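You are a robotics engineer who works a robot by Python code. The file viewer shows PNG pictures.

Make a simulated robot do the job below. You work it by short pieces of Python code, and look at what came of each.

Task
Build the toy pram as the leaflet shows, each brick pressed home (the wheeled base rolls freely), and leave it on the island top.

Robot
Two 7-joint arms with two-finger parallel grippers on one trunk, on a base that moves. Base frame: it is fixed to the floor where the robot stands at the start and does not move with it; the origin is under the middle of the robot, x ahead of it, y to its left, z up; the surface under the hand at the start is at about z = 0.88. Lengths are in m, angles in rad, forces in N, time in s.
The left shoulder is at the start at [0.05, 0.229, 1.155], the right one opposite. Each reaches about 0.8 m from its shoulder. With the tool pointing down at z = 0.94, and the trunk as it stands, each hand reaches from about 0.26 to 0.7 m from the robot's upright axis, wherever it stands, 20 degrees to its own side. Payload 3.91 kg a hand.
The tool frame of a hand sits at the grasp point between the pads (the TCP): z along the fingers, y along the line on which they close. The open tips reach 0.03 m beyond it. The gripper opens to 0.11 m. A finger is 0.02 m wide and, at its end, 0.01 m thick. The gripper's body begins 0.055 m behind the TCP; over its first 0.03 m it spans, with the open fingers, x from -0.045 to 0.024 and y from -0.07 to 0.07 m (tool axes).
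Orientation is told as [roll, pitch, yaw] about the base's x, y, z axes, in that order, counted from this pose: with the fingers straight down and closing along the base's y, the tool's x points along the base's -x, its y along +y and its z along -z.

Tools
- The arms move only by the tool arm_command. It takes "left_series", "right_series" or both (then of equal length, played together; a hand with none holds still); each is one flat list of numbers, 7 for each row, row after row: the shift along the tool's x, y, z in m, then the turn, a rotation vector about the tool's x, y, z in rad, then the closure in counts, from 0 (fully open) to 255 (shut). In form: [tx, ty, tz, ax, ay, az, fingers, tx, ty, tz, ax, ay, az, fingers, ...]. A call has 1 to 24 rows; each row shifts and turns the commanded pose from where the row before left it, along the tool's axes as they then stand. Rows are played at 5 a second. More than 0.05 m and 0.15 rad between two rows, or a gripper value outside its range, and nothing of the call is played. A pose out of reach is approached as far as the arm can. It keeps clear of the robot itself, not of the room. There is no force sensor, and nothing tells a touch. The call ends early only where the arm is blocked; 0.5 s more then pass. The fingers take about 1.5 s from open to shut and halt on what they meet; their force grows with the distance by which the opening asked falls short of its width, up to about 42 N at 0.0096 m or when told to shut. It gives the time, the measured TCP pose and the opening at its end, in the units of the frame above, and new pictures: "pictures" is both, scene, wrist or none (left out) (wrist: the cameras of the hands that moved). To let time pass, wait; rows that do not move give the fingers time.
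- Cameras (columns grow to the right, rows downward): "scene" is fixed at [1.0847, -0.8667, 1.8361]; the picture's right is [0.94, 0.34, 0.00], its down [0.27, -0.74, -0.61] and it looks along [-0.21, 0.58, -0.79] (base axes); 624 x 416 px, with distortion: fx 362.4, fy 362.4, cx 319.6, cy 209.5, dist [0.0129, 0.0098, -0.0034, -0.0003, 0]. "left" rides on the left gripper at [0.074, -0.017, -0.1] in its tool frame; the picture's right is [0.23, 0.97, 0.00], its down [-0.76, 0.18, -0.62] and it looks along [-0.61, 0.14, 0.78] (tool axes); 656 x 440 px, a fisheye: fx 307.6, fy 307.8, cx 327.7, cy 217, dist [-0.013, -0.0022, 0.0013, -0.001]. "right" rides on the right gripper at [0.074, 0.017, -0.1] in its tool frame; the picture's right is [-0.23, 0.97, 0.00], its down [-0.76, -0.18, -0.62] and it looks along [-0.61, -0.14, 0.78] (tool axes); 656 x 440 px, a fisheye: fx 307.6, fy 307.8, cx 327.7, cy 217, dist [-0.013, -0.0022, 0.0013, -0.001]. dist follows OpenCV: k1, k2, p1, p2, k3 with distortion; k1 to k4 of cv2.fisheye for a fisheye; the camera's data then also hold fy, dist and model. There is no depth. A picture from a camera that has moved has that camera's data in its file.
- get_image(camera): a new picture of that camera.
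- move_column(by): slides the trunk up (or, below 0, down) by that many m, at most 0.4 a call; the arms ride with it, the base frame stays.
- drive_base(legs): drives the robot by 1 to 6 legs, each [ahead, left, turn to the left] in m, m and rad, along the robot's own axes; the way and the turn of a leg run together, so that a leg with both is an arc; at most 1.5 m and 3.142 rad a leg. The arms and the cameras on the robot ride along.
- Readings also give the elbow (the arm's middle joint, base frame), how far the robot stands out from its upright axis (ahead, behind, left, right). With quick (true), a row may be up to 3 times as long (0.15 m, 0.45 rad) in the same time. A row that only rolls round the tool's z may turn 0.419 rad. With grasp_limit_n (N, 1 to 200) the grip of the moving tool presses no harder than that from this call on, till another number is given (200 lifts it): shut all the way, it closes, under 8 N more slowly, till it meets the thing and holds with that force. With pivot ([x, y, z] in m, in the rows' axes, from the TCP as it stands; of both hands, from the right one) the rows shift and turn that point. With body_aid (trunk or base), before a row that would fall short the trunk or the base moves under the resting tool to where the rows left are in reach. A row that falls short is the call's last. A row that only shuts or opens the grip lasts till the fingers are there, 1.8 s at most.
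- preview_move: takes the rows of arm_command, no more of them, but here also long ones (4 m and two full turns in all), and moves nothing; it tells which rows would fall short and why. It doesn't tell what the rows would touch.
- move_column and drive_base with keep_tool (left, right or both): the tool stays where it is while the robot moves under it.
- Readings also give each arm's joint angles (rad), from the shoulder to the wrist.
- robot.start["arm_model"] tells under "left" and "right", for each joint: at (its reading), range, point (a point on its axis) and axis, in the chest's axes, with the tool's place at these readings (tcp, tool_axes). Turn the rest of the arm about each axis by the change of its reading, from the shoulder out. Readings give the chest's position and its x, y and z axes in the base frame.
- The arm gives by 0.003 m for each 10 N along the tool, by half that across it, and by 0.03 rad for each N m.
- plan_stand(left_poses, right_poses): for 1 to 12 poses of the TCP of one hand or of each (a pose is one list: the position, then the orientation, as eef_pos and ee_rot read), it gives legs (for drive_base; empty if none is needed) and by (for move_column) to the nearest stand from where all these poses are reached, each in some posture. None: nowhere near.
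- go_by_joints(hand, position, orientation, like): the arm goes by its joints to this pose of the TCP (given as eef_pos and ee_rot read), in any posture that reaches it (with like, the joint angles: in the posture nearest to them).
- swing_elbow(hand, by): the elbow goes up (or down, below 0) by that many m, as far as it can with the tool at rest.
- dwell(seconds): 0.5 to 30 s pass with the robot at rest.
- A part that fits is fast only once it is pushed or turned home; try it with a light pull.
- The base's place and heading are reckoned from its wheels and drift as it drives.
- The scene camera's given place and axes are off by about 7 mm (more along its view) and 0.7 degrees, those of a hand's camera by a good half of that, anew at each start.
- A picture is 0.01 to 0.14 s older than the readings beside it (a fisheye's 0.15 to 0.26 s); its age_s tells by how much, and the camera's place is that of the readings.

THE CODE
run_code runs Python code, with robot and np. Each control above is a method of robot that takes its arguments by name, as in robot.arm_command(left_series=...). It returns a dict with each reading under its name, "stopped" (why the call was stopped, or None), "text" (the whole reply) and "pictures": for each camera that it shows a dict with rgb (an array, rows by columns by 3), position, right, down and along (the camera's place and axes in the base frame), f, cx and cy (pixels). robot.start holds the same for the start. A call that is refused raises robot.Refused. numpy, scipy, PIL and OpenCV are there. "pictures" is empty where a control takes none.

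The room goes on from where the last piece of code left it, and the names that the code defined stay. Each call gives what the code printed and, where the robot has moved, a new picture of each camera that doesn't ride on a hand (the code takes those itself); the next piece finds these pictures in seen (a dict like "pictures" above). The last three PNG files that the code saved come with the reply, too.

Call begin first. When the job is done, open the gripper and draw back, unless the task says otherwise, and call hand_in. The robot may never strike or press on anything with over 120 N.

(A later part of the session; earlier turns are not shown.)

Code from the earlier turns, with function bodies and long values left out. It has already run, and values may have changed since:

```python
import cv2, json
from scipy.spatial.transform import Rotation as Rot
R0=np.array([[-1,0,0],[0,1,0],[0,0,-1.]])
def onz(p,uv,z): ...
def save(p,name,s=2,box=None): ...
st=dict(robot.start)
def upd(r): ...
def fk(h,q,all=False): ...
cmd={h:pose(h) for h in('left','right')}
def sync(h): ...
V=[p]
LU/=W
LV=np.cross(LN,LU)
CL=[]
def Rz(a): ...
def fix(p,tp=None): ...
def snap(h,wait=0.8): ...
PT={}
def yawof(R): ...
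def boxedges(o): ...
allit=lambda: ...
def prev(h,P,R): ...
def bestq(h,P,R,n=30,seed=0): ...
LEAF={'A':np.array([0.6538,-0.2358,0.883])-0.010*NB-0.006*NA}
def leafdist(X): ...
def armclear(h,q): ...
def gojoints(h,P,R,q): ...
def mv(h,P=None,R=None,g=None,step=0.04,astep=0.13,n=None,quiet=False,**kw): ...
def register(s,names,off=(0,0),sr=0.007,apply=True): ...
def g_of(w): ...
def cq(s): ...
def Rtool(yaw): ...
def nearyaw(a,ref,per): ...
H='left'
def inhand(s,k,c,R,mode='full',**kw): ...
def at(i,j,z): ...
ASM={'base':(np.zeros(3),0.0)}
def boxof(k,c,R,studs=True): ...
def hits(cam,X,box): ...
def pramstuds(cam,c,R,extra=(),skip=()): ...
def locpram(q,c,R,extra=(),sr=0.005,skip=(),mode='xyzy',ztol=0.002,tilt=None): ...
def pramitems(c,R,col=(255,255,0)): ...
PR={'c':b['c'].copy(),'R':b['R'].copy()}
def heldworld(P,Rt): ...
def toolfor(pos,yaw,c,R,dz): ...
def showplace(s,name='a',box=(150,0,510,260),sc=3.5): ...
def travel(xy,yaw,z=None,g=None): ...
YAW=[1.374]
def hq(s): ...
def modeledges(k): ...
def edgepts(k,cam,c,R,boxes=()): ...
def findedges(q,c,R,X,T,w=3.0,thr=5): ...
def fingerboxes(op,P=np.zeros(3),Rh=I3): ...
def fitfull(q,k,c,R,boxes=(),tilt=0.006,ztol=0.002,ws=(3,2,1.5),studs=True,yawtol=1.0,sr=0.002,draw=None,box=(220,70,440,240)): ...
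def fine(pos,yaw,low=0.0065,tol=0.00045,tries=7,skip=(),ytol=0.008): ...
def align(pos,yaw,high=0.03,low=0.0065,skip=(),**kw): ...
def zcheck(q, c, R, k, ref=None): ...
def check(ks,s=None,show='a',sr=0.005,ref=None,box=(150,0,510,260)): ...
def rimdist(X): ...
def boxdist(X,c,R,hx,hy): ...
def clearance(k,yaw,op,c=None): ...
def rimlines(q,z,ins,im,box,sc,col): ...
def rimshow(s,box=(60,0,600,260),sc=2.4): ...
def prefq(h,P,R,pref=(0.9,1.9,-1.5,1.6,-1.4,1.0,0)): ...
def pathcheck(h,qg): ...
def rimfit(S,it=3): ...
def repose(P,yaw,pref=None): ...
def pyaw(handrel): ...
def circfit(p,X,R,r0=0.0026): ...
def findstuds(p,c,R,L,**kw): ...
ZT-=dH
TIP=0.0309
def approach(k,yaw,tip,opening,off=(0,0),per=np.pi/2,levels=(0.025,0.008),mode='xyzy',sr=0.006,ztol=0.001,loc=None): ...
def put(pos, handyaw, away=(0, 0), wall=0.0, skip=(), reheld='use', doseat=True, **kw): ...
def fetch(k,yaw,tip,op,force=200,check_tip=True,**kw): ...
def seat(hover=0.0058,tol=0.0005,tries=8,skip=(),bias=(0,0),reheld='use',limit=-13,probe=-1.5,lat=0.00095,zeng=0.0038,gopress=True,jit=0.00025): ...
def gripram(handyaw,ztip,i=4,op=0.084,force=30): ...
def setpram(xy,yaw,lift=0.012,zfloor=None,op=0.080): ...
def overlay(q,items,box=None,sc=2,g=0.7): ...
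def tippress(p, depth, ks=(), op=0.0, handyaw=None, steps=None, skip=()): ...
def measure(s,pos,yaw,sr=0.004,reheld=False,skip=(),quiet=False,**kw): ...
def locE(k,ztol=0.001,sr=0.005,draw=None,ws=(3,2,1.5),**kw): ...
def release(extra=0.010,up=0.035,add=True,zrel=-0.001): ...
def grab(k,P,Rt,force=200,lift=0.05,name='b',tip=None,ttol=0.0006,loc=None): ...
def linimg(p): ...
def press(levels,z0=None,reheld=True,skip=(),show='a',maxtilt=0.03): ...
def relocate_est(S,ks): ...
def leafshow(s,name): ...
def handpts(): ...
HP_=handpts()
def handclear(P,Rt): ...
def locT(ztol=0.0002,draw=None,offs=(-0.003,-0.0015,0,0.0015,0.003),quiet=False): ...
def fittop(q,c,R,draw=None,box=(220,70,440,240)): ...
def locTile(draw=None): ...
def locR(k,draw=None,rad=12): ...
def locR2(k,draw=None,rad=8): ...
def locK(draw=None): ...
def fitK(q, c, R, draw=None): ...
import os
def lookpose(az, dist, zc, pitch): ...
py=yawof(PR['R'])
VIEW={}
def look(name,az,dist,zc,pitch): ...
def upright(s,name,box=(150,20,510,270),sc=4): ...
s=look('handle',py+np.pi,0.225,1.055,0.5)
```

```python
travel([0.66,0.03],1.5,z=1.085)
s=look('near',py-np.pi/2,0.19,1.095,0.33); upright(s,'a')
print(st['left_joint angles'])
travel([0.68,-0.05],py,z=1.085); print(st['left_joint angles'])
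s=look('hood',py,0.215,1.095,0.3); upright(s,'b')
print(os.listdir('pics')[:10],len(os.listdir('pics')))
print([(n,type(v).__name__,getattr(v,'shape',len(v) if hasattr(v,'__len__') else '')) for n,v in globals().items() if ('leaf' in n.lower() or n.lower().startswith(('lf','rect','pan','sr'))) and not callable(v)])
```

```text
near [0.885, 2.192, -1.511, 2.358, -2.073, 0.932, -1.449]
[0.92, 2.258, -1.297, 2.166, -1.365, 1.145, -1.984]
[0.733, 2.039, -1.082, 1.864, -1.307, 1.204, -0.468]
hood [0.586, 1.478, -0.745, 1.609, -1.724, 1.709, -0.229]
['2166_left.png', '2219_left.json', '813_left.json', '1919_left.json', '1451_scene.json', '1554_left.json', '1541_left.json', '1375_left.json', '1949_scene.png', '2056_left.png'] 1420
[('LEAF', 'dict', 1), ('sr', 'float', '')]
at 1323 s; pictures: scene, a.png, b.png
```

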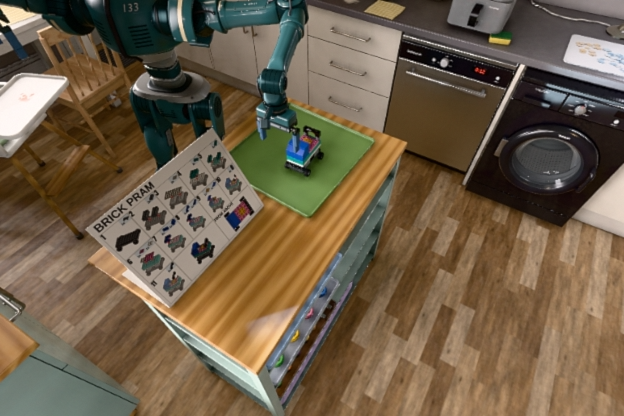

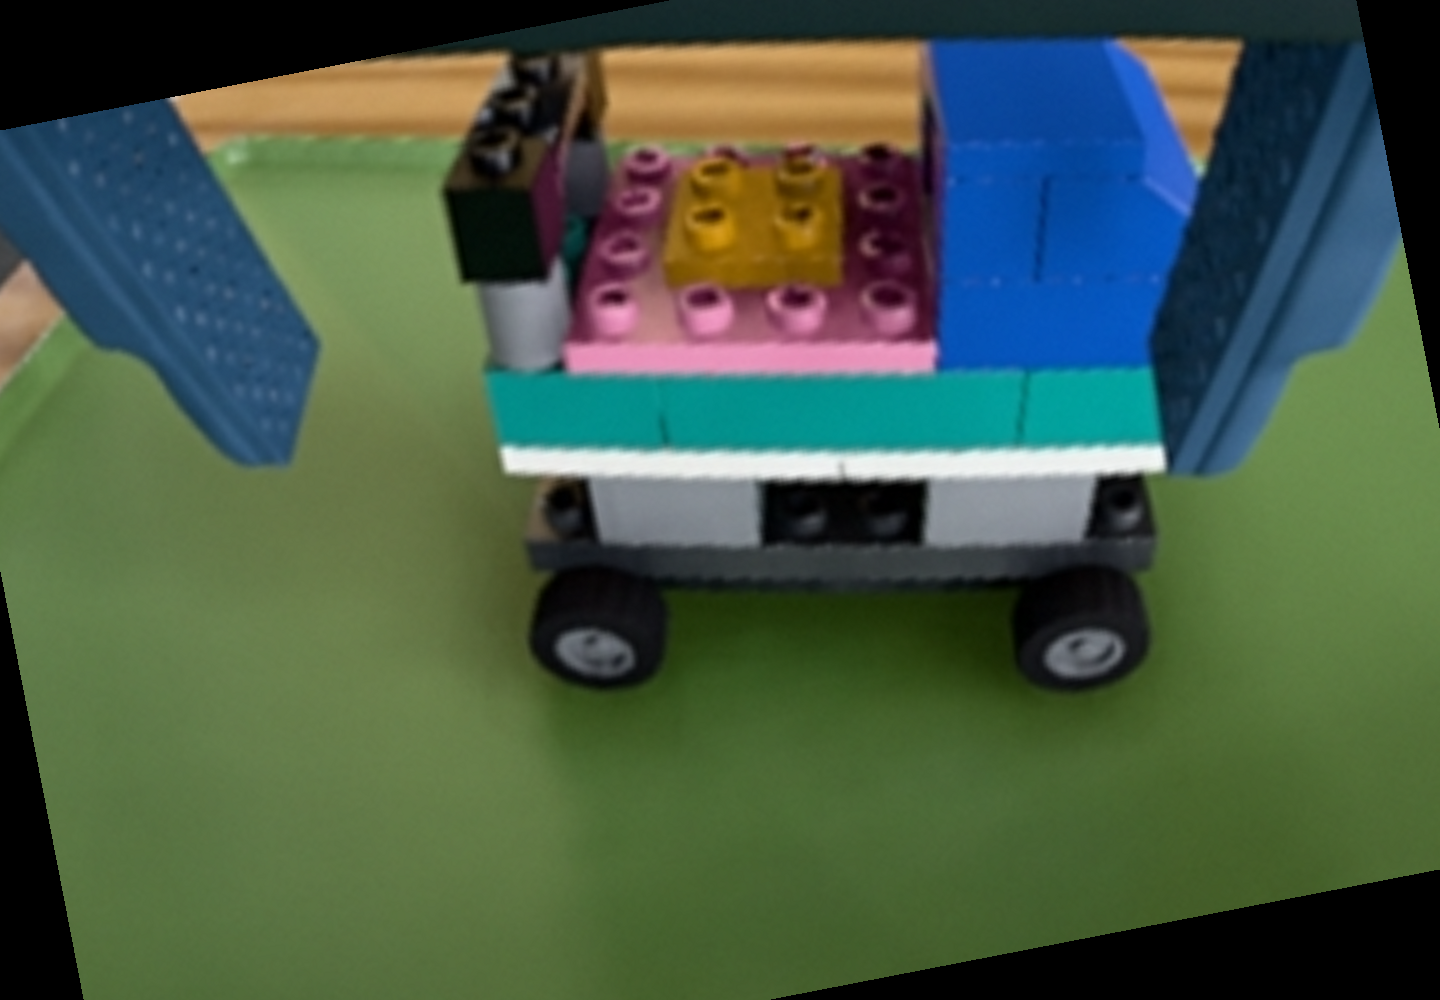

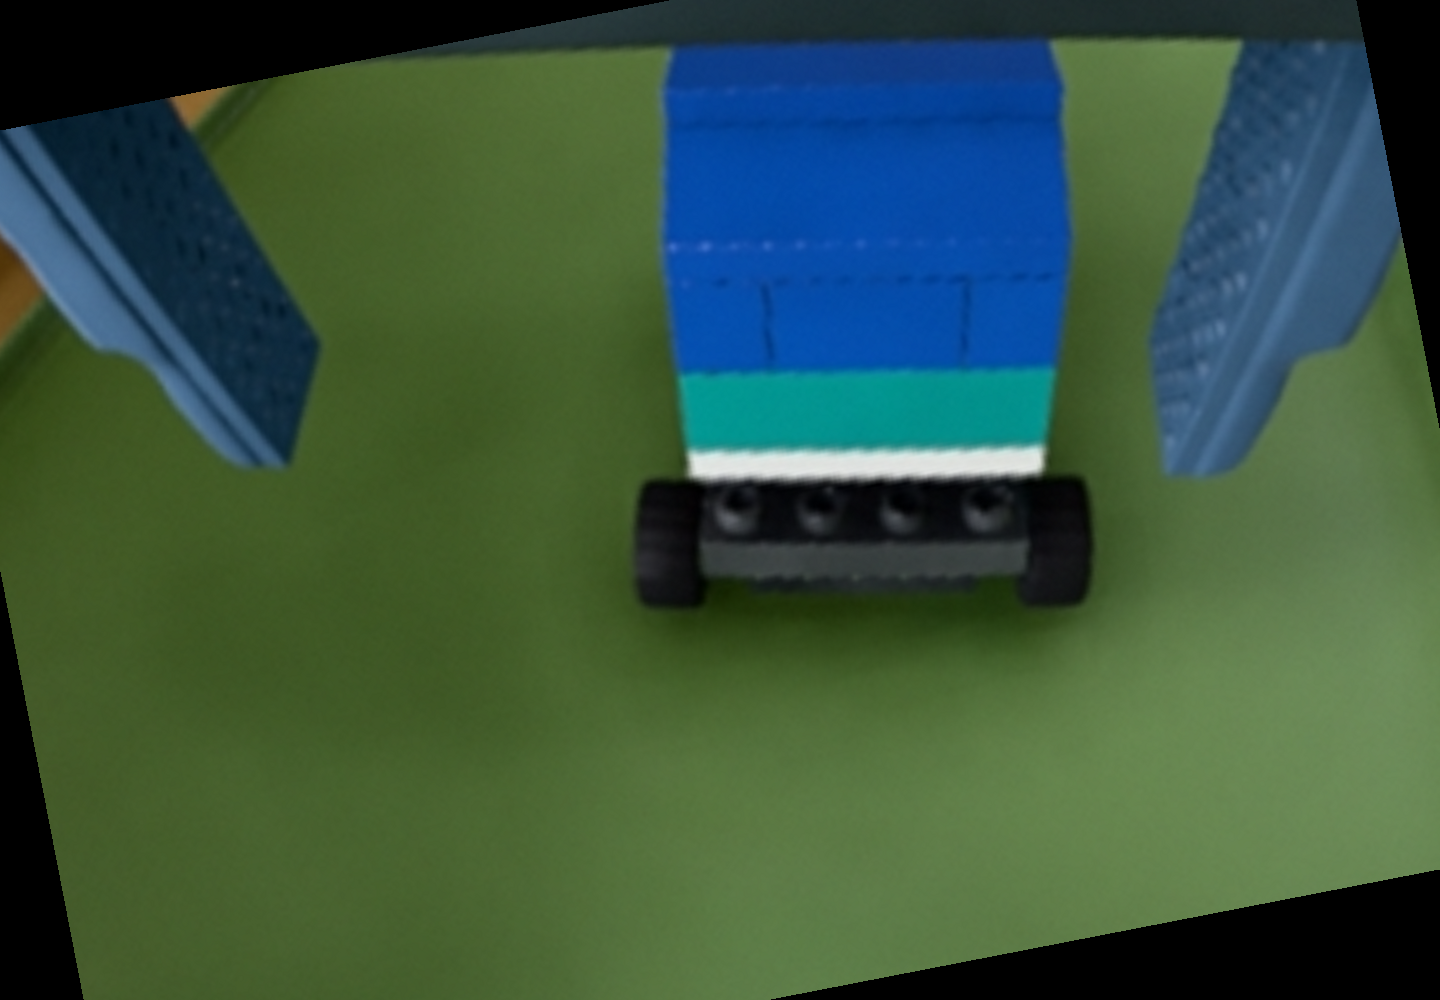

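```python
print(LEAF.keys(), [ (k,type(v), getattr(v,'shape',None)) for k,v in LEAF.items()])
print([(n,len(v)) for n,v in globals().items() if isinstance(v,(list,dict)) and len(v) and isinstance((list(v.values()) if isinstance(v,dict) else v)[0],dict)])
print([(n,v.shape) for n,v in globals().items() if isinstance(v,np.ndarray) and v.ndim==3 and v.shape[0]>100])
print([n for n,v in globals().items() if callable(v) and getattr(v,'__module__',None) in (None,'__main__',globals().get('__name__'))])
```

```text
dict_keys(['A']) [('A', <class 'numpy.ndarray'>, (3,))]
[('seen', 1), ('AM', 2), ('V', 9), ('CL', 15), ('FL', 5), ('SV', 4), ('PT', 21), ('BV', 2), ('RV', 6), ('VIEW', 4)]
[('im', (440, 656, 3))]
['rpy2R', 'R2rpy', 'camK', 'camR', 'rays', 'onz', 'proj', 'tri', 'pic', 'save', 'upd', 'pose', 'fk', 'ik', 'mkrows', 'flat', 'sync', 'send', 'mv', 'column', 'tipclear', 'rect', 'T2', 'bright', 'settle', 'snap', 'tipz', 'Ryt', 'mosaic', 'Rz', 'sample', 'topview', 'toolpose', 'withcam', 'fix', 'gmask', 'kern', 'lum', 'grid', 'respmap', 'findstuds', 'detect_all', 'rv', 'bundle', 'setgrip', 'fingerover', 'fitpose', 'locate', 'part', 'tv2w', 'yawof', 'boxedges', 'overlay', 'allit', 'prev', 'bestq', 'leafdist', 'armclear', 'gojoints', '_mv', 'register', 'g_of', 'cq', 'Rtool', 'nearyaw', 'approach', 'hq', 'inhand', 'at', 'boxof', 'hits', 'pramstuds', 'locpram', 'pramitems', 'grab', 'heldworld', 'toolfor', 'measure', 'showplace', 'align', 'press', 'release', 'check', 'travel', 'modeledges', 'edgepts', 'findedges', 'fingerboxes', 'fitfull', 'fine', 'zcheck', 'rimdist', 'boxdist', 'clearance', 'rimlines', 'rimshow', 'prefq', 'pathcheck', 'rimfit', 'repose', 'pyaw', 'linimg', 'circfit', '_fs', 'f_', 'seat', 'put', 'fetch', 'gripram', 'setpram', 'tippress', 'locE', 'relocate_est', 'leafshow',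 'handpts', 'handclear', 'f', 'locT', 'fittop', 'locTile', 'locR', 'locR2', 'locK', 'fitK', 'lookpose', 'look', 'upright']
at 1323 s; pictures: none, as the robot has not moved
```

```python
def thumbs(D):
    L=list(D.values()) if isinstance(D,dict) else D
    ims=[cv2.resize(p['rgb'],(328,220),interpolation=cv2.INTER_AREA) for p in L]
    while len(ims)%4: ims.append(np.zeros_like(ims[0]))
    return np.vstack([np.hstack(ims[i:i+4]) for i in range(0,len(ims),4)])
from PIL import Image
Image.fromarray(thumbs(V)).save('a.png'); Image.fromarray(thumbs(CL)).save('b.png')
print(list(V.keys()) if isinstance(V,dict) else '', list(CL.keys()) if isinstance(CL,dict) else '')
```

```text
at 1323 s; pictures: a.png, b.png
```

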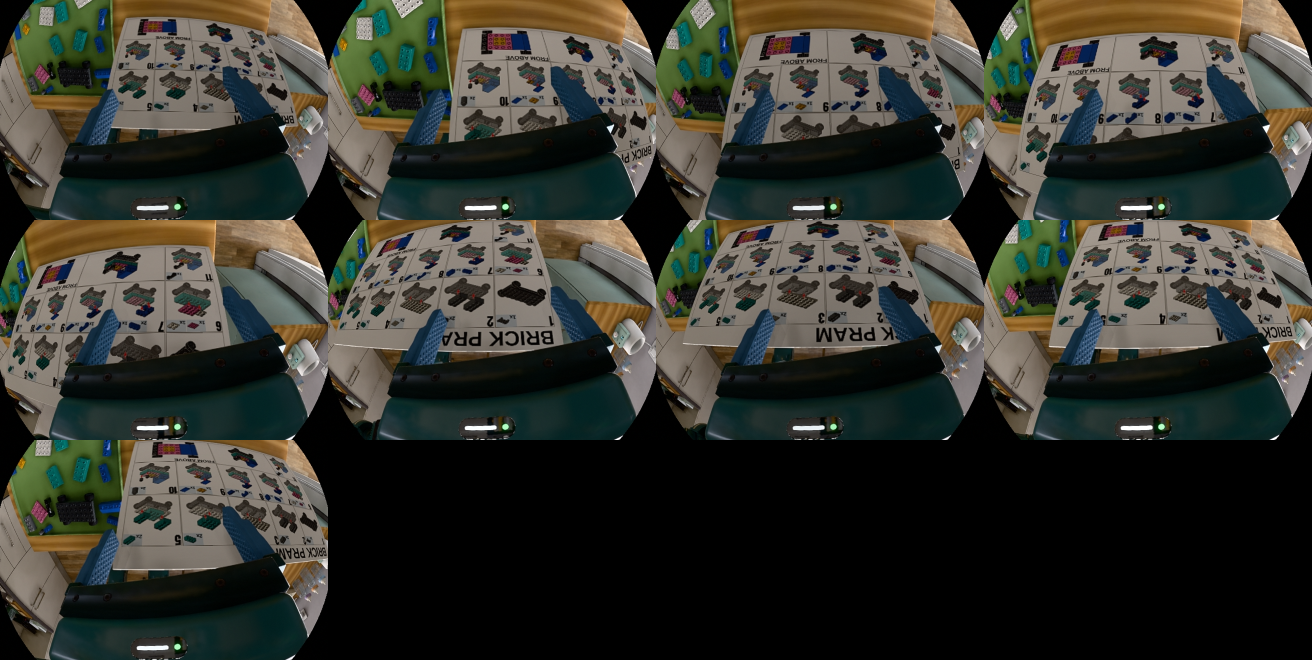

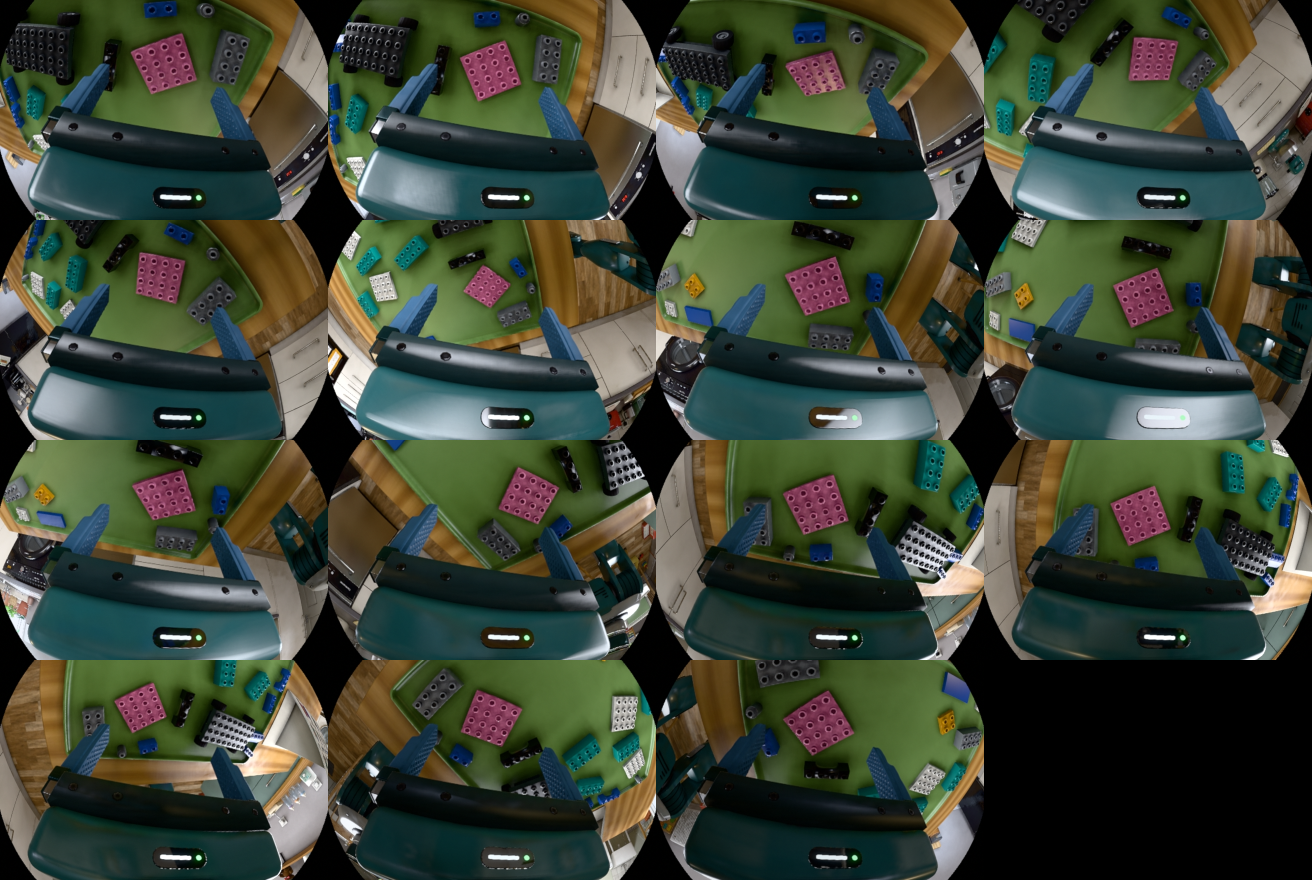

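```python
def crop(p,box,sc,rot=180):
    im=p['rgb'][box[1]:box[3],box[0]:box[2]].astype(np.float32); im=np.clip((im/im.max())**0.7*255,0,255).astype(np.uint8)
    return np.array(Image.fromarray(cv2.resize(im,None,fx=sc,fy=sc,interpolation=cv2.INTER_CUBIC)).rotate(rot))
Image.fromarray(crop(V[2],(160,40,540,260),3.6)).save('a.png')
Image.fromarray(crop(V[4],(170,40,460,260),4.4)).save('b.png')
```

```text
at 1323 s; pictures: a.png, b.png
```

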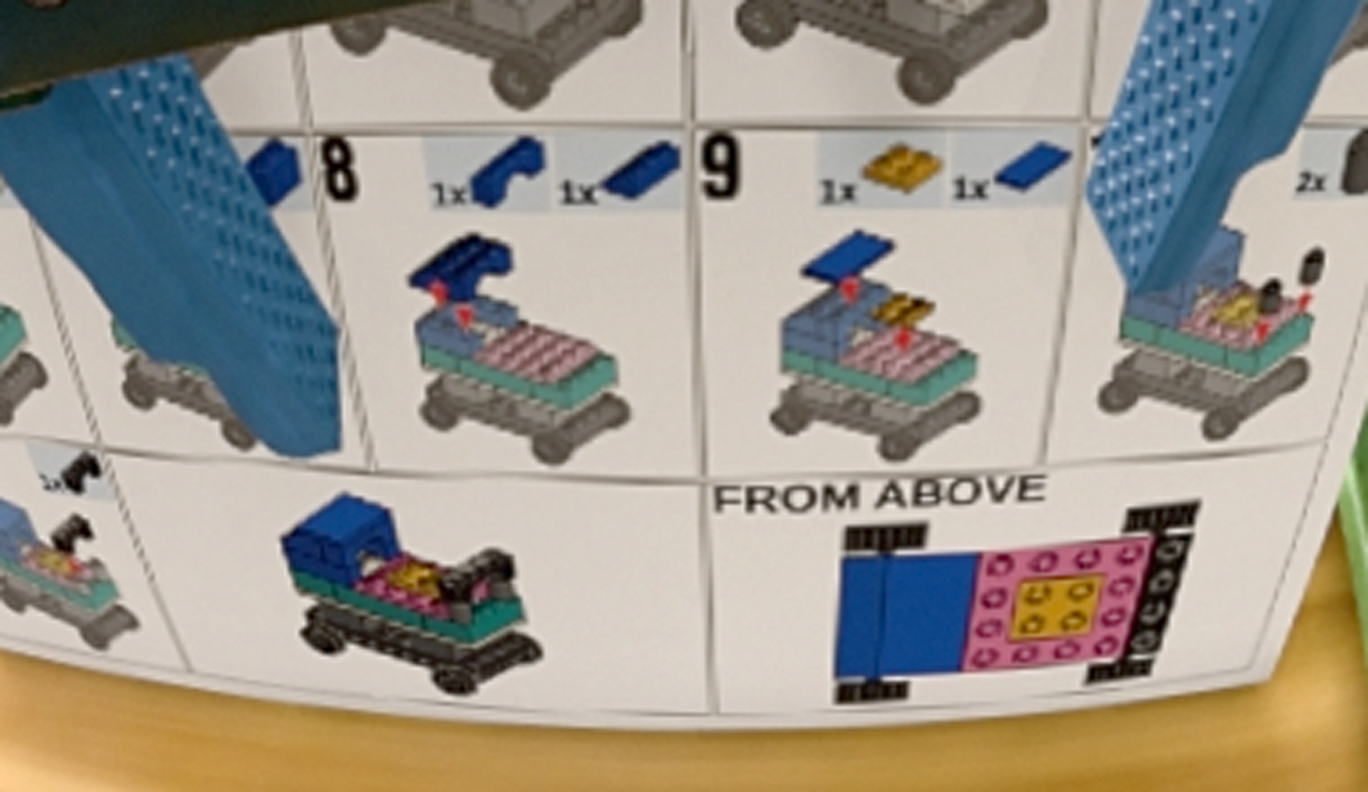

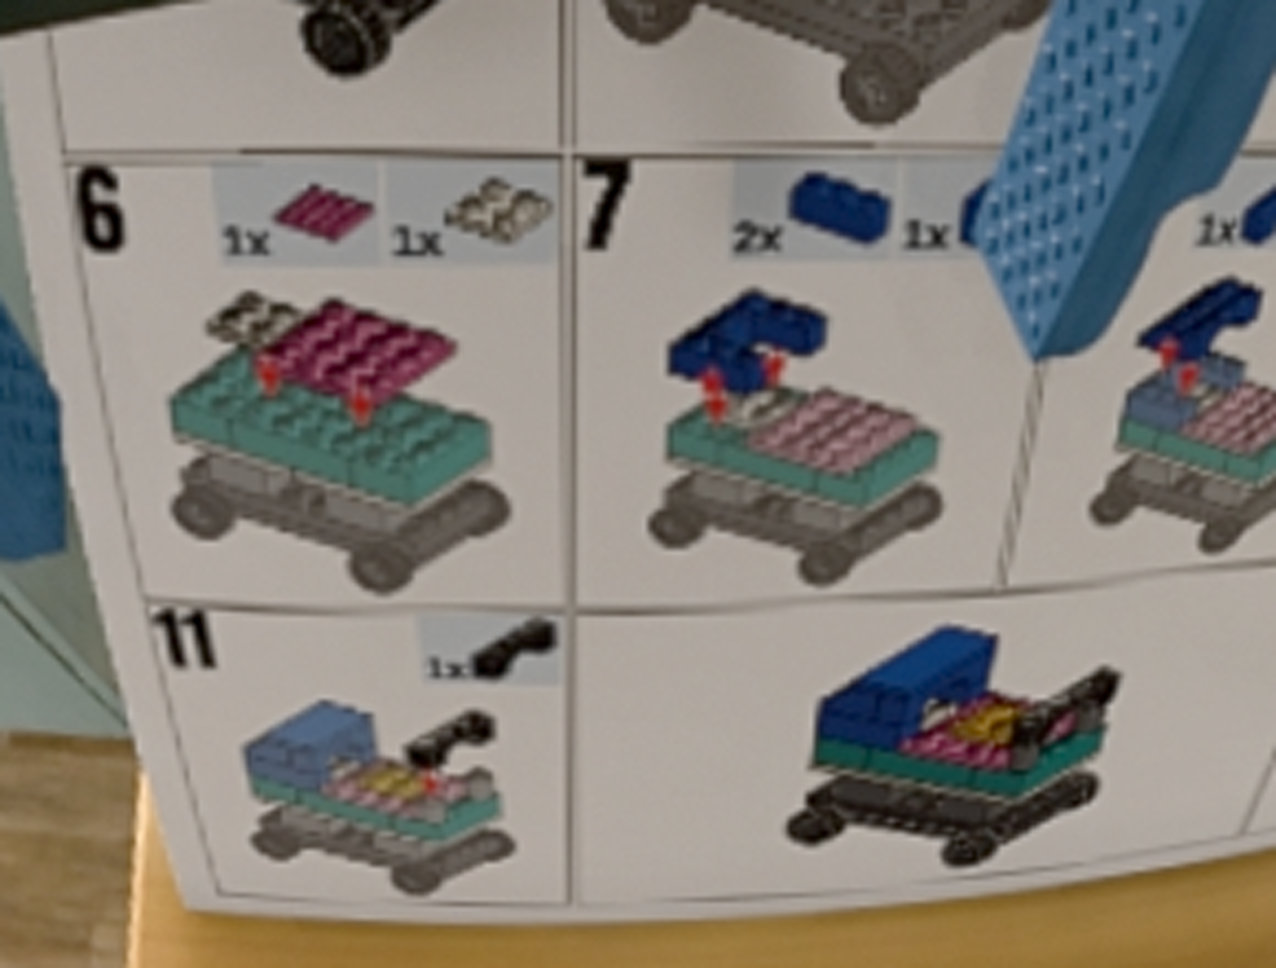

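```python
sc_=robot.get_image(camera='scene')['pictures']['scene']
for n,px in (('far-left',(406,141)),('far-right',(258,375)),('near-right',(88,260)),('near-left',(276,92)),('leaf A',(264,207)),('leaf B',(171,308))):
    print(n,np.round(onz(sc_,[px],0.881),3))
print('tray corner',np.round(onz(sc_,[(310,217)],0.894),3))
print(LEAF,LU,LV,LEAF['A']-0.43*LU)
for xy in ((0.76,-0.34),(0.75,-0.36),(0.74,-0.40),(0.76,-0.38)):
    print(xy,'rim',rimdist(np.array([[*xy,0]])))
    for z in (0.97,1.01):
        for y in (1.38,4.52):
            q=prefq(H,np.r_[xy,z],Rtool(y)); print('   ',z,y,q if q is None else (np.round(q,2),armclear(H,q)),handclear(np.r_[xy,z],Rtool(y))[0])
```

```text
far-left [[1.029 0.265 0.881]]
far-right [[ 0.864 -0.706  0.881]]
near-right [[ 0.245 -0.589  0.881]]
near-left [[0.419 0.385 0.881]]
leaf A [[ 0.65  -0.223  0.881]]
leaf B [[ 0.563 -0.633  0.881]]
tray corner [[ 0.813 -0.218  0.894]]
{'A': array([ 0.6435, -0.2493,  0.883 ])} [0.2144 0.9767 0.0054] [-0.4934  0.1036  0.8636] [ 0.5513 -0.6693  0.8807]
(0.76, -0.34) rim [-0.1045]
    0.97 1.38 None 125
    0.97 4.52 None 126
    1.01 1.38 None 145
    1.01 4.52 None 146
(0.75, -0.36) rim [-0.1265]
    0.97 1.38 None 121
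    0.97 4.52 None 121
    1.01 1.38 None 141
    1.01 4.52 None 141
(0.74, -0.4) rim [-0.1677]
    0.97 1.38 None 120
    0.97 4.52 None 120
    1.01 1.38 None 140
    1.01 4.52 None 140
(0.76, -0.38) rim [-0.1431]
    0.97 1.38 None 133
    0.97 4.52 None 133
    1.01 1.38 None 153
    1.01 4.52 None 153
at 1323 s; pictures: none, as the robot has not moved
```

```python
for n,px,z in (('highchair foot',(80,237),0),('highchair foot2',(135,160),0),('highchair tray',(50,85),0.75),('chair foot',(122,125),0),('chair foot2',(70,135),0),('other counter',(35,342),0.88),('other counter foot',(140,401),0)):
    print(n,np.round(onz(sc_,[px],z),3))
print(st['robot x, y, heading'],st['stands out'],st['chest position'],st['trunk travel left (down, up)'])
print(robot.start['text'][:100] if 'text' in robot.start else ''); 
P_,R__,pts=fk(H,st['left_joint angles'],True); print('shoulder',pts[1])
A0=LEAF['A'].copy()
for d in (0.18,0.24,0.30):
    sh=np.array([-0.176,-0.984,0])*d+np.array([-0.984,0.176,0])*0.01; LEAF['A']=A0-sh
    for P in ([0.706,-0.02,0.975],[0.706,-0.02,1.085],[0.74,-0.2,1.01],[0.745,-0.37,1.01],[0.745,-0.37,0.972],[0.745,-0.37,1.085]):
        q=prefq(H,np.array(P)-sh,Rtool(1.386)); print(d,P,q if q is None else (np.round(q,2),armclear(H,q)))
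LEAF['A']=A0
Image.fromarray(cv2.resize(sc_['rgb'][0:300,0:330],None,fx=4,fy=4,interpolation=cv2.INTER_CUBIC)).save('a.png')
```

```text
highchair foot [[-0.687 -0.221  0.   ]]
highchair foot2 [[-0.798  0.439  0.   ]]
highchair tray [[-0.763  0.203  0.75 ]]
chair foot [[-1.133  0.724  0.   ]]
chair foot2 [[-1.417  0.49   0.   ]]
other counter [[ 0.291 -0.828  0.88 ]]
other counter foot [[ 0.209 -0.839  0.   ]]
[0.0795, 0.1149, -1.419] [0.429, 0.295, 0.615, 0.547] [0.0771, 0.1159, 1.2772] [-0.498, 0.005]
time: 0.0
left_eef_pos: [0.5034, 0.2357, 1.1763]
left_ee_rot: [0.0, 0.001, 0.0]
left_opening: 0.1097
shoulder [0.311  0.1009 1.2772]
0.18 [0.706, -0.02, 0.975] (array([ 0.77,  2.14, -1.79,  1.6 , -0.98,  0.72, -1.21]), (0.16, 0.94))
0.18 [0.706, -0.02, 1.085] (array([ 0.9 ,  2.36, -1.55,  1.67, -1.1 ,  1.09, -1.14]), (0.196, 1.05))
0.18 [0.74, -0.2, 1.01] (array([ 0.88,  1.82, -1.36,  1.4 , -1.31,  1.15, -0.8 ]), (0.085, 0.975))
0.18 [0.745, -0.37, 1.01] (array([ 1.19,  1.3 , -1.3 ,  0.91, -1.59,  1.43, -0.73]), (0.082, 0.975))
0.18 [0.745, -0.37, 0.972] (array([ 1.12,  1.26, -1.33,  0.86, -1.55,  1.34, -0.75]), (0.07, 0.937))
0.18 [0.745, -0.37, 1.085] (array([ 1.39,  1.33, -1.32,  0.96, -1.65,  1.61, -0.71]), (0.098, 1.05))
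0.24 [0.706, -0.02, 0.975] (array([ 0.72,  2.15, -1.92,  1.49, -0.7 ,  0.67, -1.53]), (0.16, 0.94))
0.24 [0.706, -0.02, 1.085] (array([ 0.61,  2.38, -1.69,  1.56, -0.7 ,  0.9 , -1.53]), (0.196, 1.05))
0.24 [0.74, -0.2, 1.01] (array([ 0.86,  1.94, -1.47,  1.4 , -1.2 ,  1.07, -0.95]), (0.085, 0.975))
0.24 [0.745, -0.37, 1.01] (array([ 1.05,  1.47, -1.25,  1.06, -1.52,  1.37, -0.76]), (0.079, 0.975))
0.24 [0.745, -0.37, 0.972] (array([ 1.01,  1.43, -1.31,  1.01, -1.47,  1.27, -0.78]), (0.068, 0.937))
0.24 [0.745, -0.37, 1.085] (array([ 1.16,  1.5 , -1.13,  1.1 , -1.61,  1.59, -0.74]), (0.09, 1.05))
0.3 [0.706, -0.02, 0.975] (array([ 0.78,  2.15, -2.08,  1.35, -0.51,  0.71, -1.79]), (0.16, 0.94))
0.3 [0.706, -0.02, 1.085] (array([ 0.5 ,  2.34, -1.86,  1.42, -0.37,  0.88, -1.88]), (0.196, 1.05))
0.3 [0.74, -0.2, 1.01] (array([ 0.85,  2.02, -1.59,  1.37, -1.08,  1.  , -1.13]), (0.085, 0.975))
0.3 [0.745, -0.37, 1.01] (array([ 0.94,  1.63, -1.27,  1.16, -1.4 ,  1.29, -0.83]), (0.081, 0.975))
0.3 [0.745, -0.37, 0.972] (array([ 0.92,  1.58, -1.36,  1.11, -1.36,  1.19, -0.85]), (0.07, 0.937))
0.3 [0.745, -0.37, 1.085] (array([ 0.92,  1.68, -1.03,  1.19, -1.47,  1.49, -0.81]), (0.096, 1.05))
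at 1323 s; pictures: a.png
```

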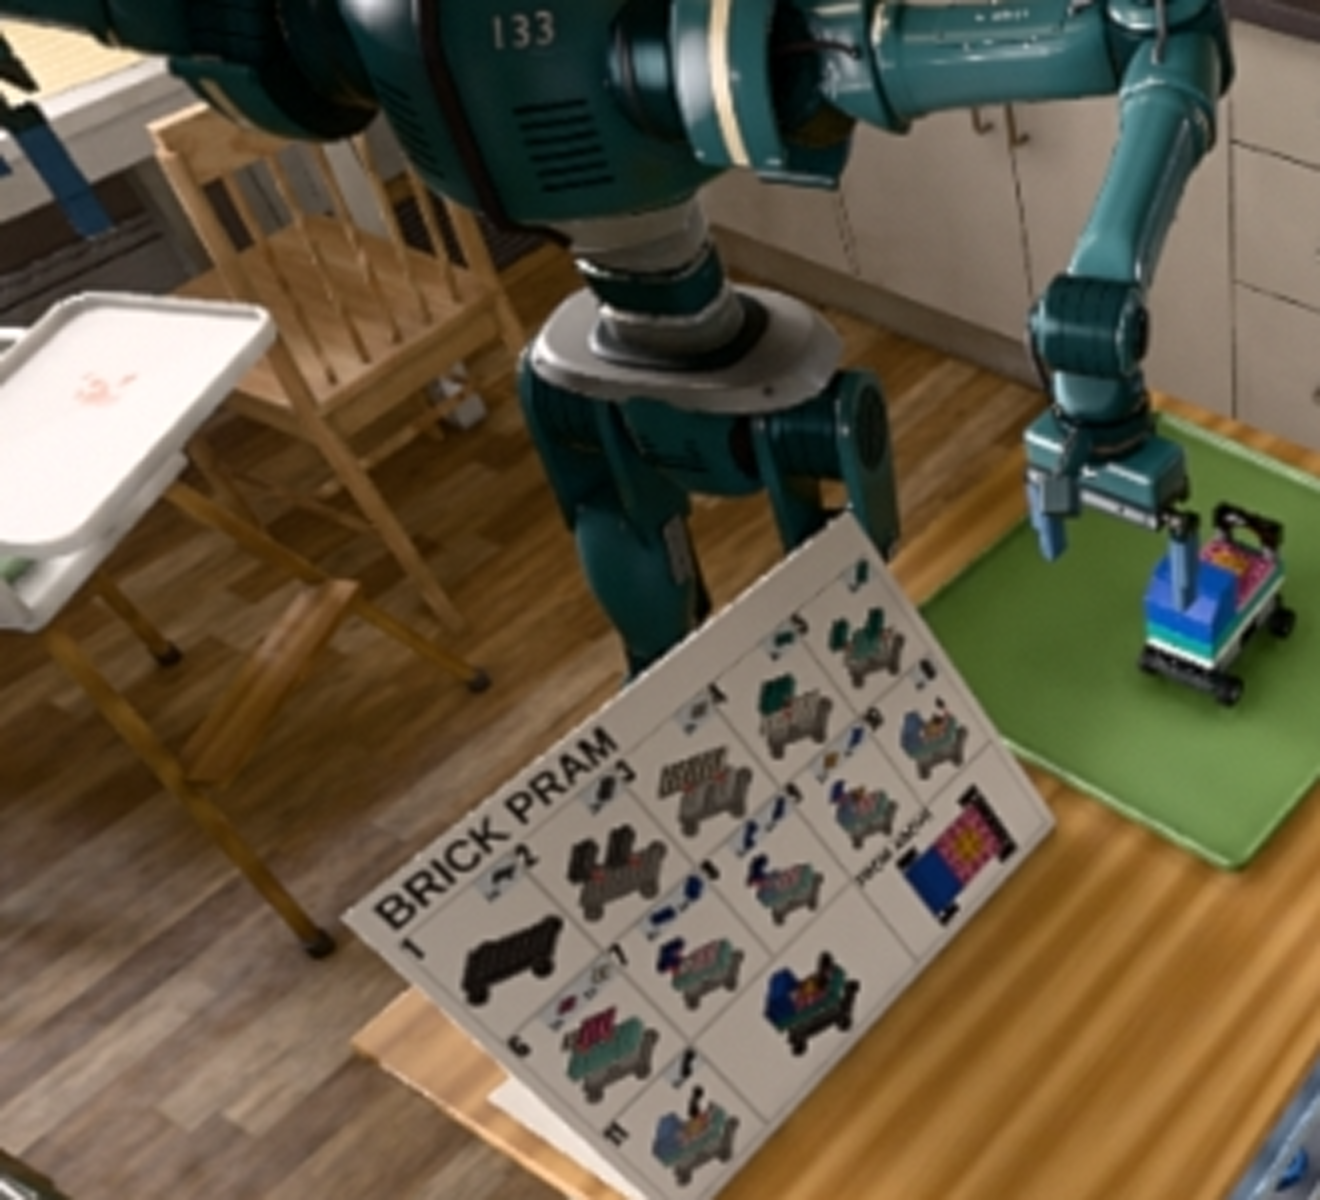

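```python
travel([0.706,-0.03],py,z=1.10)
s0_=snap(H,0.6)
res=locpram(fix(s0_),PR['c'],PR['R'],sr=0.005,mode='xyy'); print('before',res and (np.round(res[0],4),yawof(res[1]),len(res[2])))
r=robot.drive_base(legs=[[0.195,-0.077,0.0]],keep_tool='left'); upd(r); print(r['text'][:1400])
```

```text
before (array([ 0.7054, -0.0182,  0.8827]), np.float64(1.3989648717443968), 16)
time: 1331.1
left_eef_pos: [0.7051, -0.0282, 1.1007]
left_ee_rot: [-0.005, -0.003, 1.384]
left_opening: 0.1102
left_joint angles: [0.969, 2.409, -1.548, 1.641, -1.133, 1.169, -1.185]
left_elbow: [0.4608, 0.1095, 1.4017]
right_eef_pos: [-0.1487, -0.4287, 1.2888]
right_ee_rot: [-0.003, -0.001, -1.831]
right_opening: 0.1098
right_joint angles: [2.107, 1.031, -1.433, 2.129, -0.997, 1.908, -1.52]
right_elbow: [-0.4178, -0.3511, 1.3698]
trunk travel left (down, up): [-0.497, 0.006]
robot x, y, heading: [0.0303, -0.0834, -1.425]
stands out: [0.36, 0.295, 0.744, 0.547]
chest position: [0.0318, -0.085, 1.2767]
chest axes: [[0.145, -0.9894, -0.0001], [0.9894, 0.145, 0.0001], [-0.0001, -0.0001, 1.0]]
at 1331 s; pictures: scene
```

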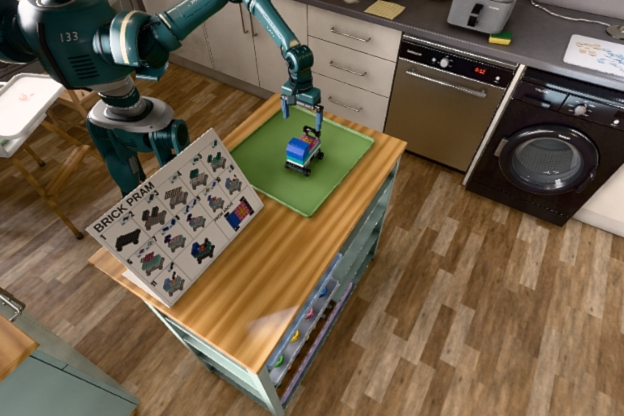

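```python
sync(H); sync('right')
gojoints(H,np.array([0.706,-0.01,1.09]),Rtool(py),np.array(st['left_joint angles'])); YAW[0]=py
print(st['left_joint angles'])
s=snap(H,0.7)
save(overlay(fix(s),pramitems(PR['c'],PR['R']),(170,0,510,280),3.5),'a',1)
res=locpram(fix(s),PR['c'],PR['R'],sr=0.007,mode='xyy'); print('after',res and (np.round(res[0],4),yawof(res[1]),len(res[2])))
if res: save(overlay(fix(s),pramitems(res[0],res[1]),(170,0,510,280),3.5),'b',1)
```

```text
[0.979, 2.417, -1.609, 1.623, -1.122, 1.131, -1.236]
after (array([ 0.7047, -0.0198,  0.8843]), np.float64(1.3921518383703253), 15)
at 1333 s; pictures: scene, a.png, b.png
```

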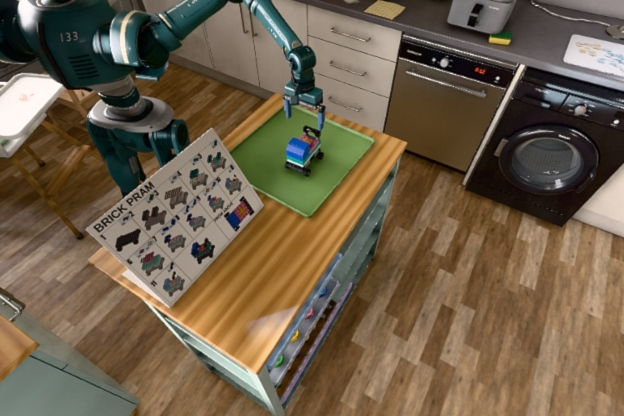

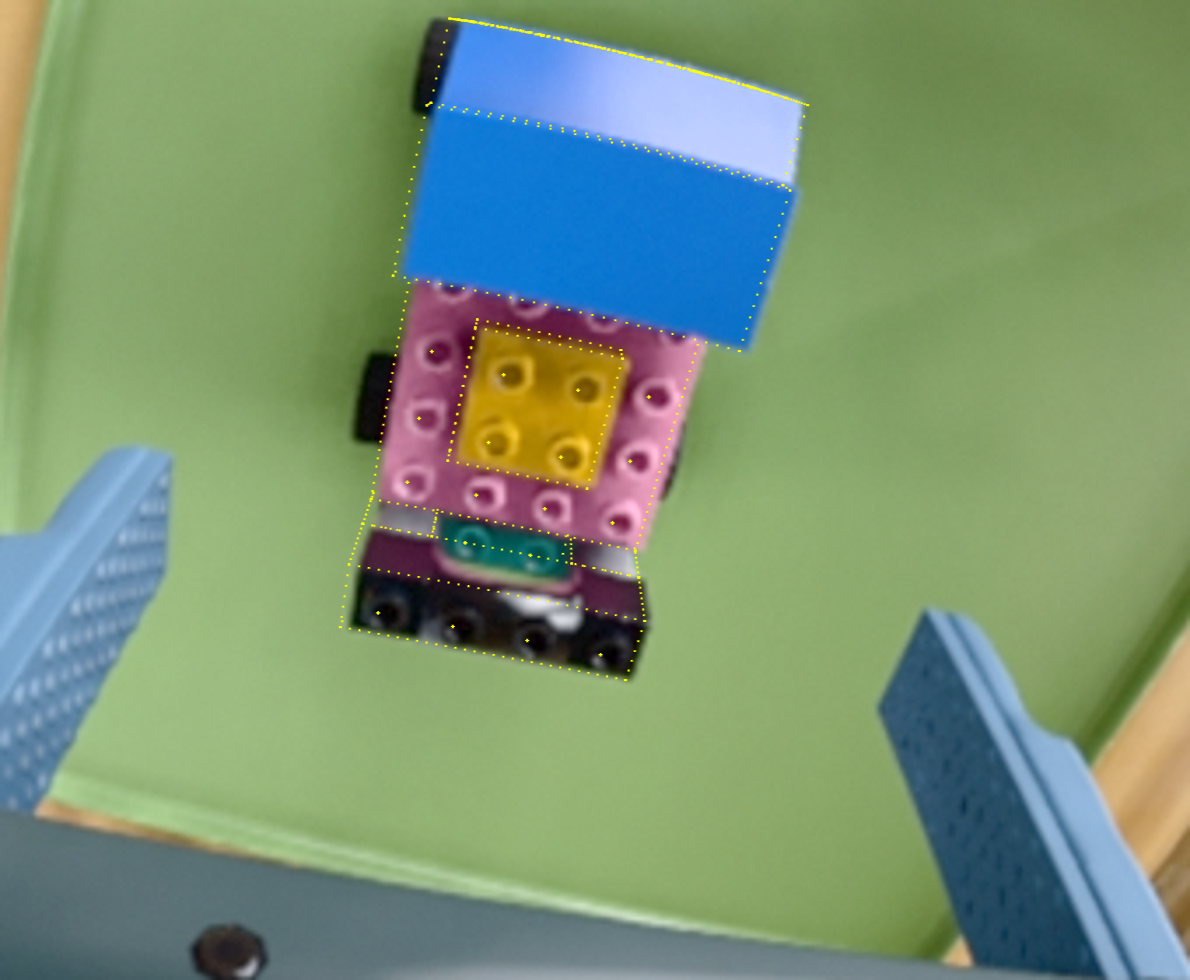

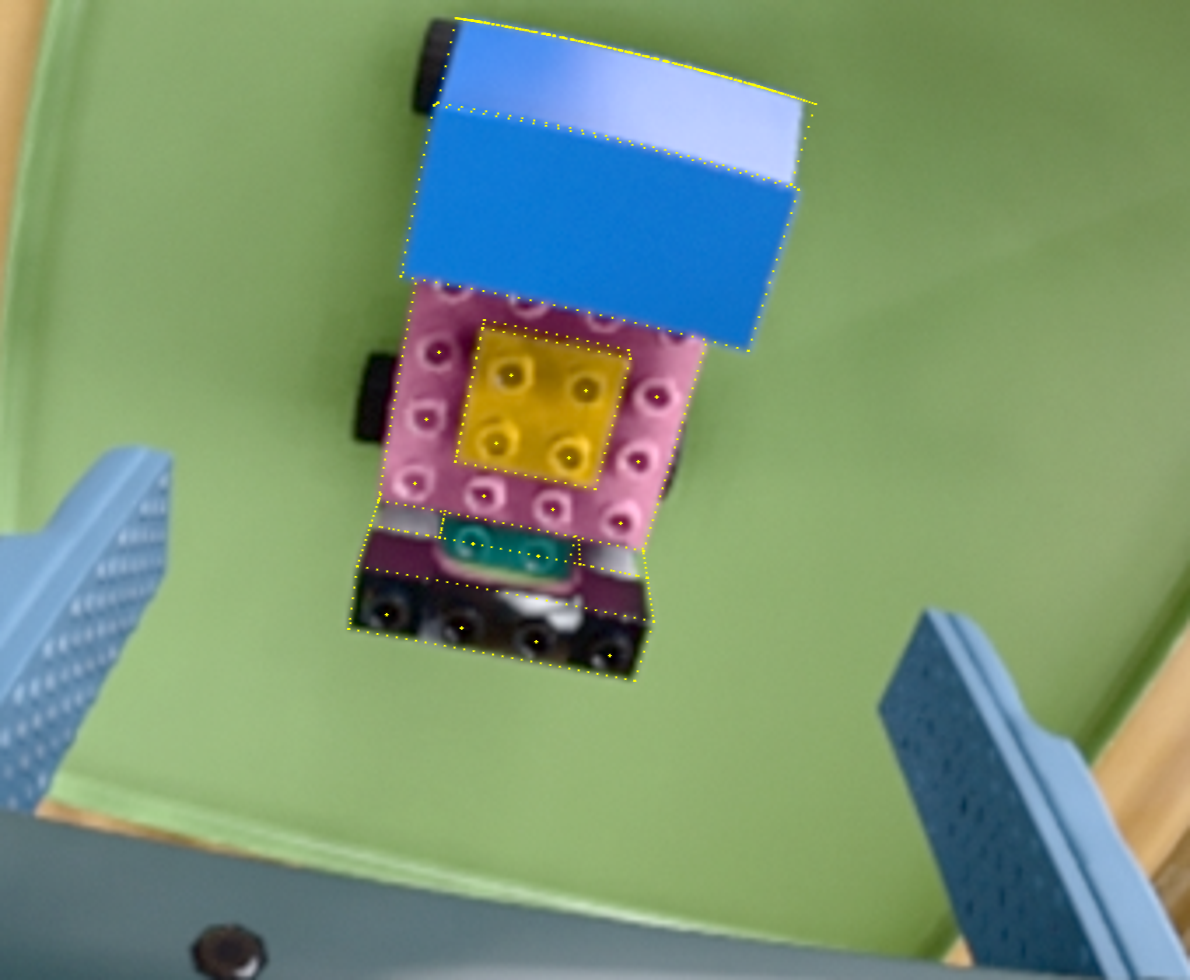

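```python
PR.update(c=res[0].copy(),R=Rz(yawof(res[1])))
Pg=PR['c']+PR['R']@at(4.1,2,0.054+TIP); print(handclear(Pg,Rtool(yawof(PR['R']))))
s=gripram(1.39,0.054,i=4.1,op=0.086,force=25)
print(PR['inhand'], st['left_opening'])
save(overlay(cq(s),pramitems(PR['c'],PR['R']),(150,0,510,280),3.5),'a',1)
```

```text
(164, 18)
pram [706.9 -20.3 884.2] 1.392 tilt [-0.0023 -0.0072] n 15 px 0.2 0.49 | read-cmd [-0.9 -0.2  0.7]
pram [705.7 -20.2 884.1] 1.397 tilt [ 0.0007 -0.0046] n 4 px 0.21 0.27 | read-cmd [-1.5  0.6  1.4]
opening 0.0633
Traceback (most recent call last):
  File "code158", line 3, in <module>
    s=gripram(1.39,0.054,i=4.1,op=0.086,force=25)
  File "code70", line 11, in gripram
    s=snap(H,0.5); check([],s,show=None); P,Rt=cmd[H]; Rh=Rt@R0.T
                   ~~~~~^^^^^^^^^^^^^^^^
  File "code50", line 17, in check
    c,R=res[:2]; print('pram',np.round(c*1000,1),round(yawof(R),3),'tilt',np.round(R[2,:2],4),'n',len(res[2]),'px',np.median(res[3]).round(2),res[3].max().round(2),'| read-cmd',np.round((s['tool'][0]-s['cmd'][0])*1000,1))
        ~~~^^^^
TypeError: 'NoneType' object is not subscriptable
at 1341 s; pictures: scene
```

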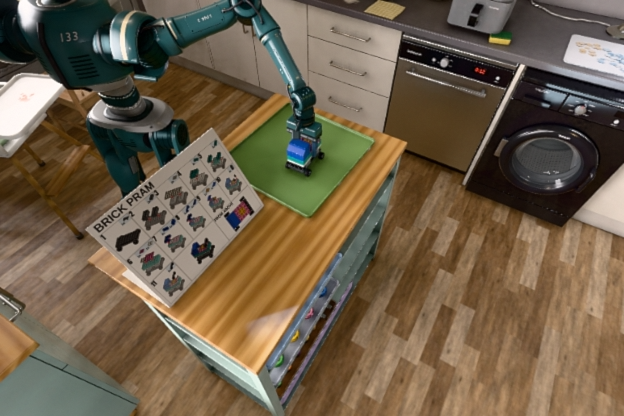

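```python
s=snap(H,0.5); sg0=s; print(np.round((s['tool'][0]-s['cmd'][0])*1000,1), s['open'])
P,Rt=cmd[H]; Rh=Rt@R0.T; PR['c'][2]=ZT; PR['inhand']=(Rh.T@(PR['c']-P),Rh.T@PR['R']); print(PR['inhand'][0], s['tool'][0][2]-ZT)
save(overlay(cq(s),pramitems(PR['c'],PR['R']),(130,0,530,300),3),'a',1)
```

```text
[ 1.1  1.3 -0.9] 0.0633
[-0.0016 -0.     -0.0848] 0.08384982255711781
at 1342 s; pictures: scene, a.png
```

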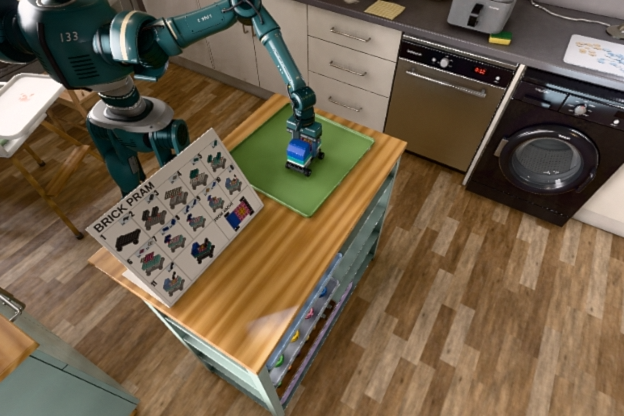

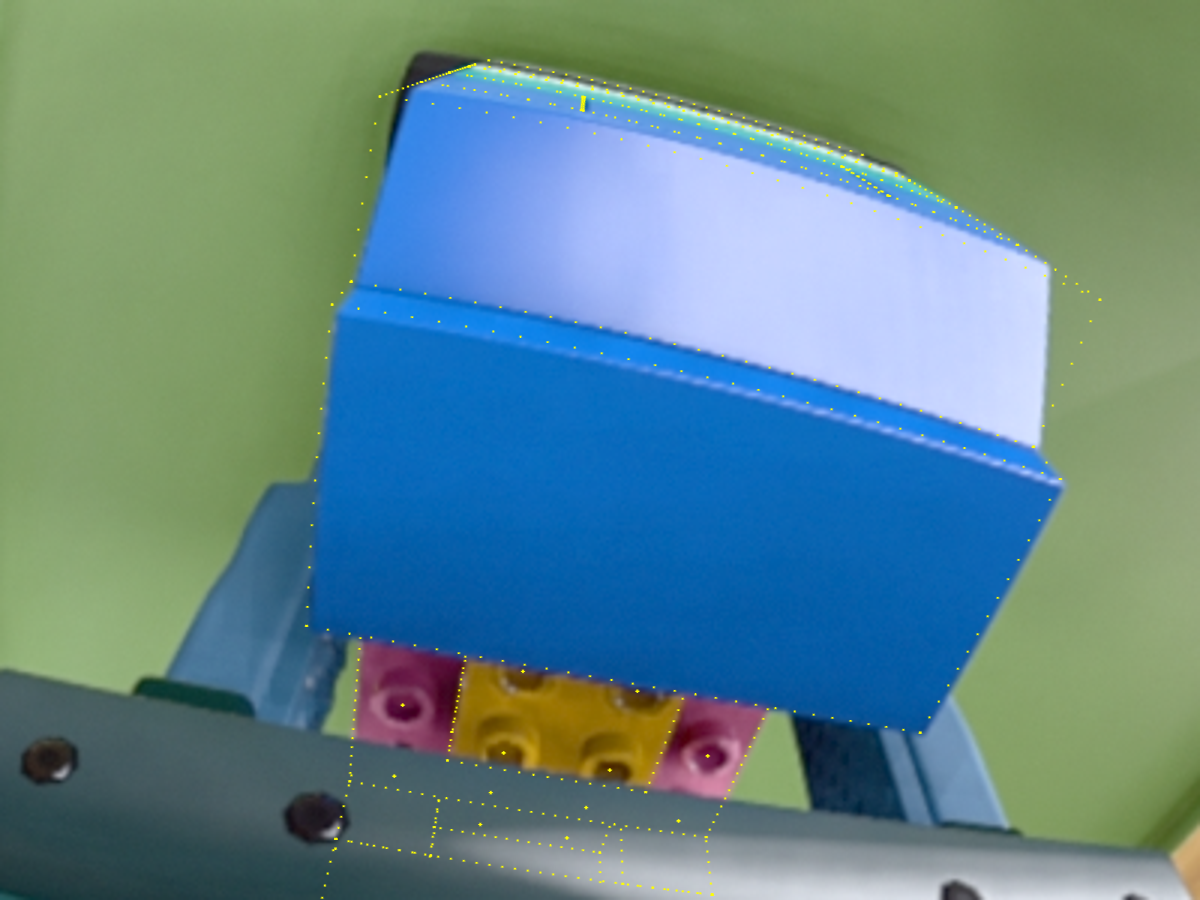

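```python
P0=cmd[H][0].copy()
mv(H,P0+[0,0,0.008],quiet=True,step=0.002); s1=snap(H,0.6)
def shift(a,b,box=(230,130,500,270)):
    A=cv2.cvtColor(a['rgb'],cv2.COLOR_RGB2GRAY).astype(np.float32); B=cv2.cvtColor(b['rgb'],cv2.COLOR_RGB2GRAY).astype(np.float32)
    T=A[205:255,255:385]; m=cv2.matchTemplate(B[197:263,247:393],T,cv2.TM_CCOEFF_NORMED); j=np.unravel_index(m.argmax(),m.shape); return (j[1]-8,j[0]-8),round(float(m.max()),3)
print(shift(sg0,s1),s1['open'])
assert max(map(abs,shift(sg0,s1)[0]))<=1
mv(H,P0+[0,0,0.035],quiet=True,step=0.005); s2=snap(H,0.6); print(shift(sg0,s2),s2['open'])
sc2=robot.get_image(camera='scene')['pictures']['scene']
Image.fromarray(cv2.resize(sc2['rgb'][90:210,240:380],None,fx=8,fy=8,interpolation=cv2.INTER_CUBIC)).save('b.png'); save(s2,'a')
DEST=np.array([0.748,-0.385]); print(prev(H,np.r_[DEST,cmd[H][0][2]],cmd[H][1]))
for t in np.linspace(0,1,6):
    P=np.r_[P0[:2]+(DEST-P0[:2])*t,cmd[H][0][2]]; q=prefq(H,P,cmd[H][1]); print(np.round(P,3),handclear(P,cmd[H][1])[0],q if q is None else (np.round(q,2),armclear(H,q)))
```

```text
((np.int64(0), np.int64(0)), 0.993) 0.0633
((np.int64(0), np.int64(0)), 0.98) 0.0633
every row is in reach
[ 0.706 -0.019  1.004] 176 (array([ 0.73,  2.22, -1.79,  1.59, -0.87,  0.75, -1.33]), (0.17, 0.969))
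[ 0.714 -0.092  1.004] 149 (array([ 0.84,  2.13, -1.65,  1.59, -1.11,  0.89, -1.04]), (0.138, 0.969))
[ 0.723 -0.165  1.004] 109 (array([ 0.86,  1.98, -1.51,  1.53, -1.23,  1.01, -0.87]), (0.094, 0.969))
[ 0.731 -0.238  1.004] 101 (array([ 0.89,  1.8 , -1.37,  1.4 , -1.33,  1.14, -0.75]), (0.061, 0.969))
[ 0.74  -0.312  1.004] 119 (array([ 0.97,  1.58, -1.27,  1.21, -1.46,  1.29, -0.71]), (0.077, 0.969))
[ 0.748 -0.385  1.004] 140 (array([ 1.15,  1.32, -1.3 ,  0.91, -1.57,  1.4 , -0.74]), (0.069, 0.969))
at 1346 s; pictures: scene, b.png, a.png
```

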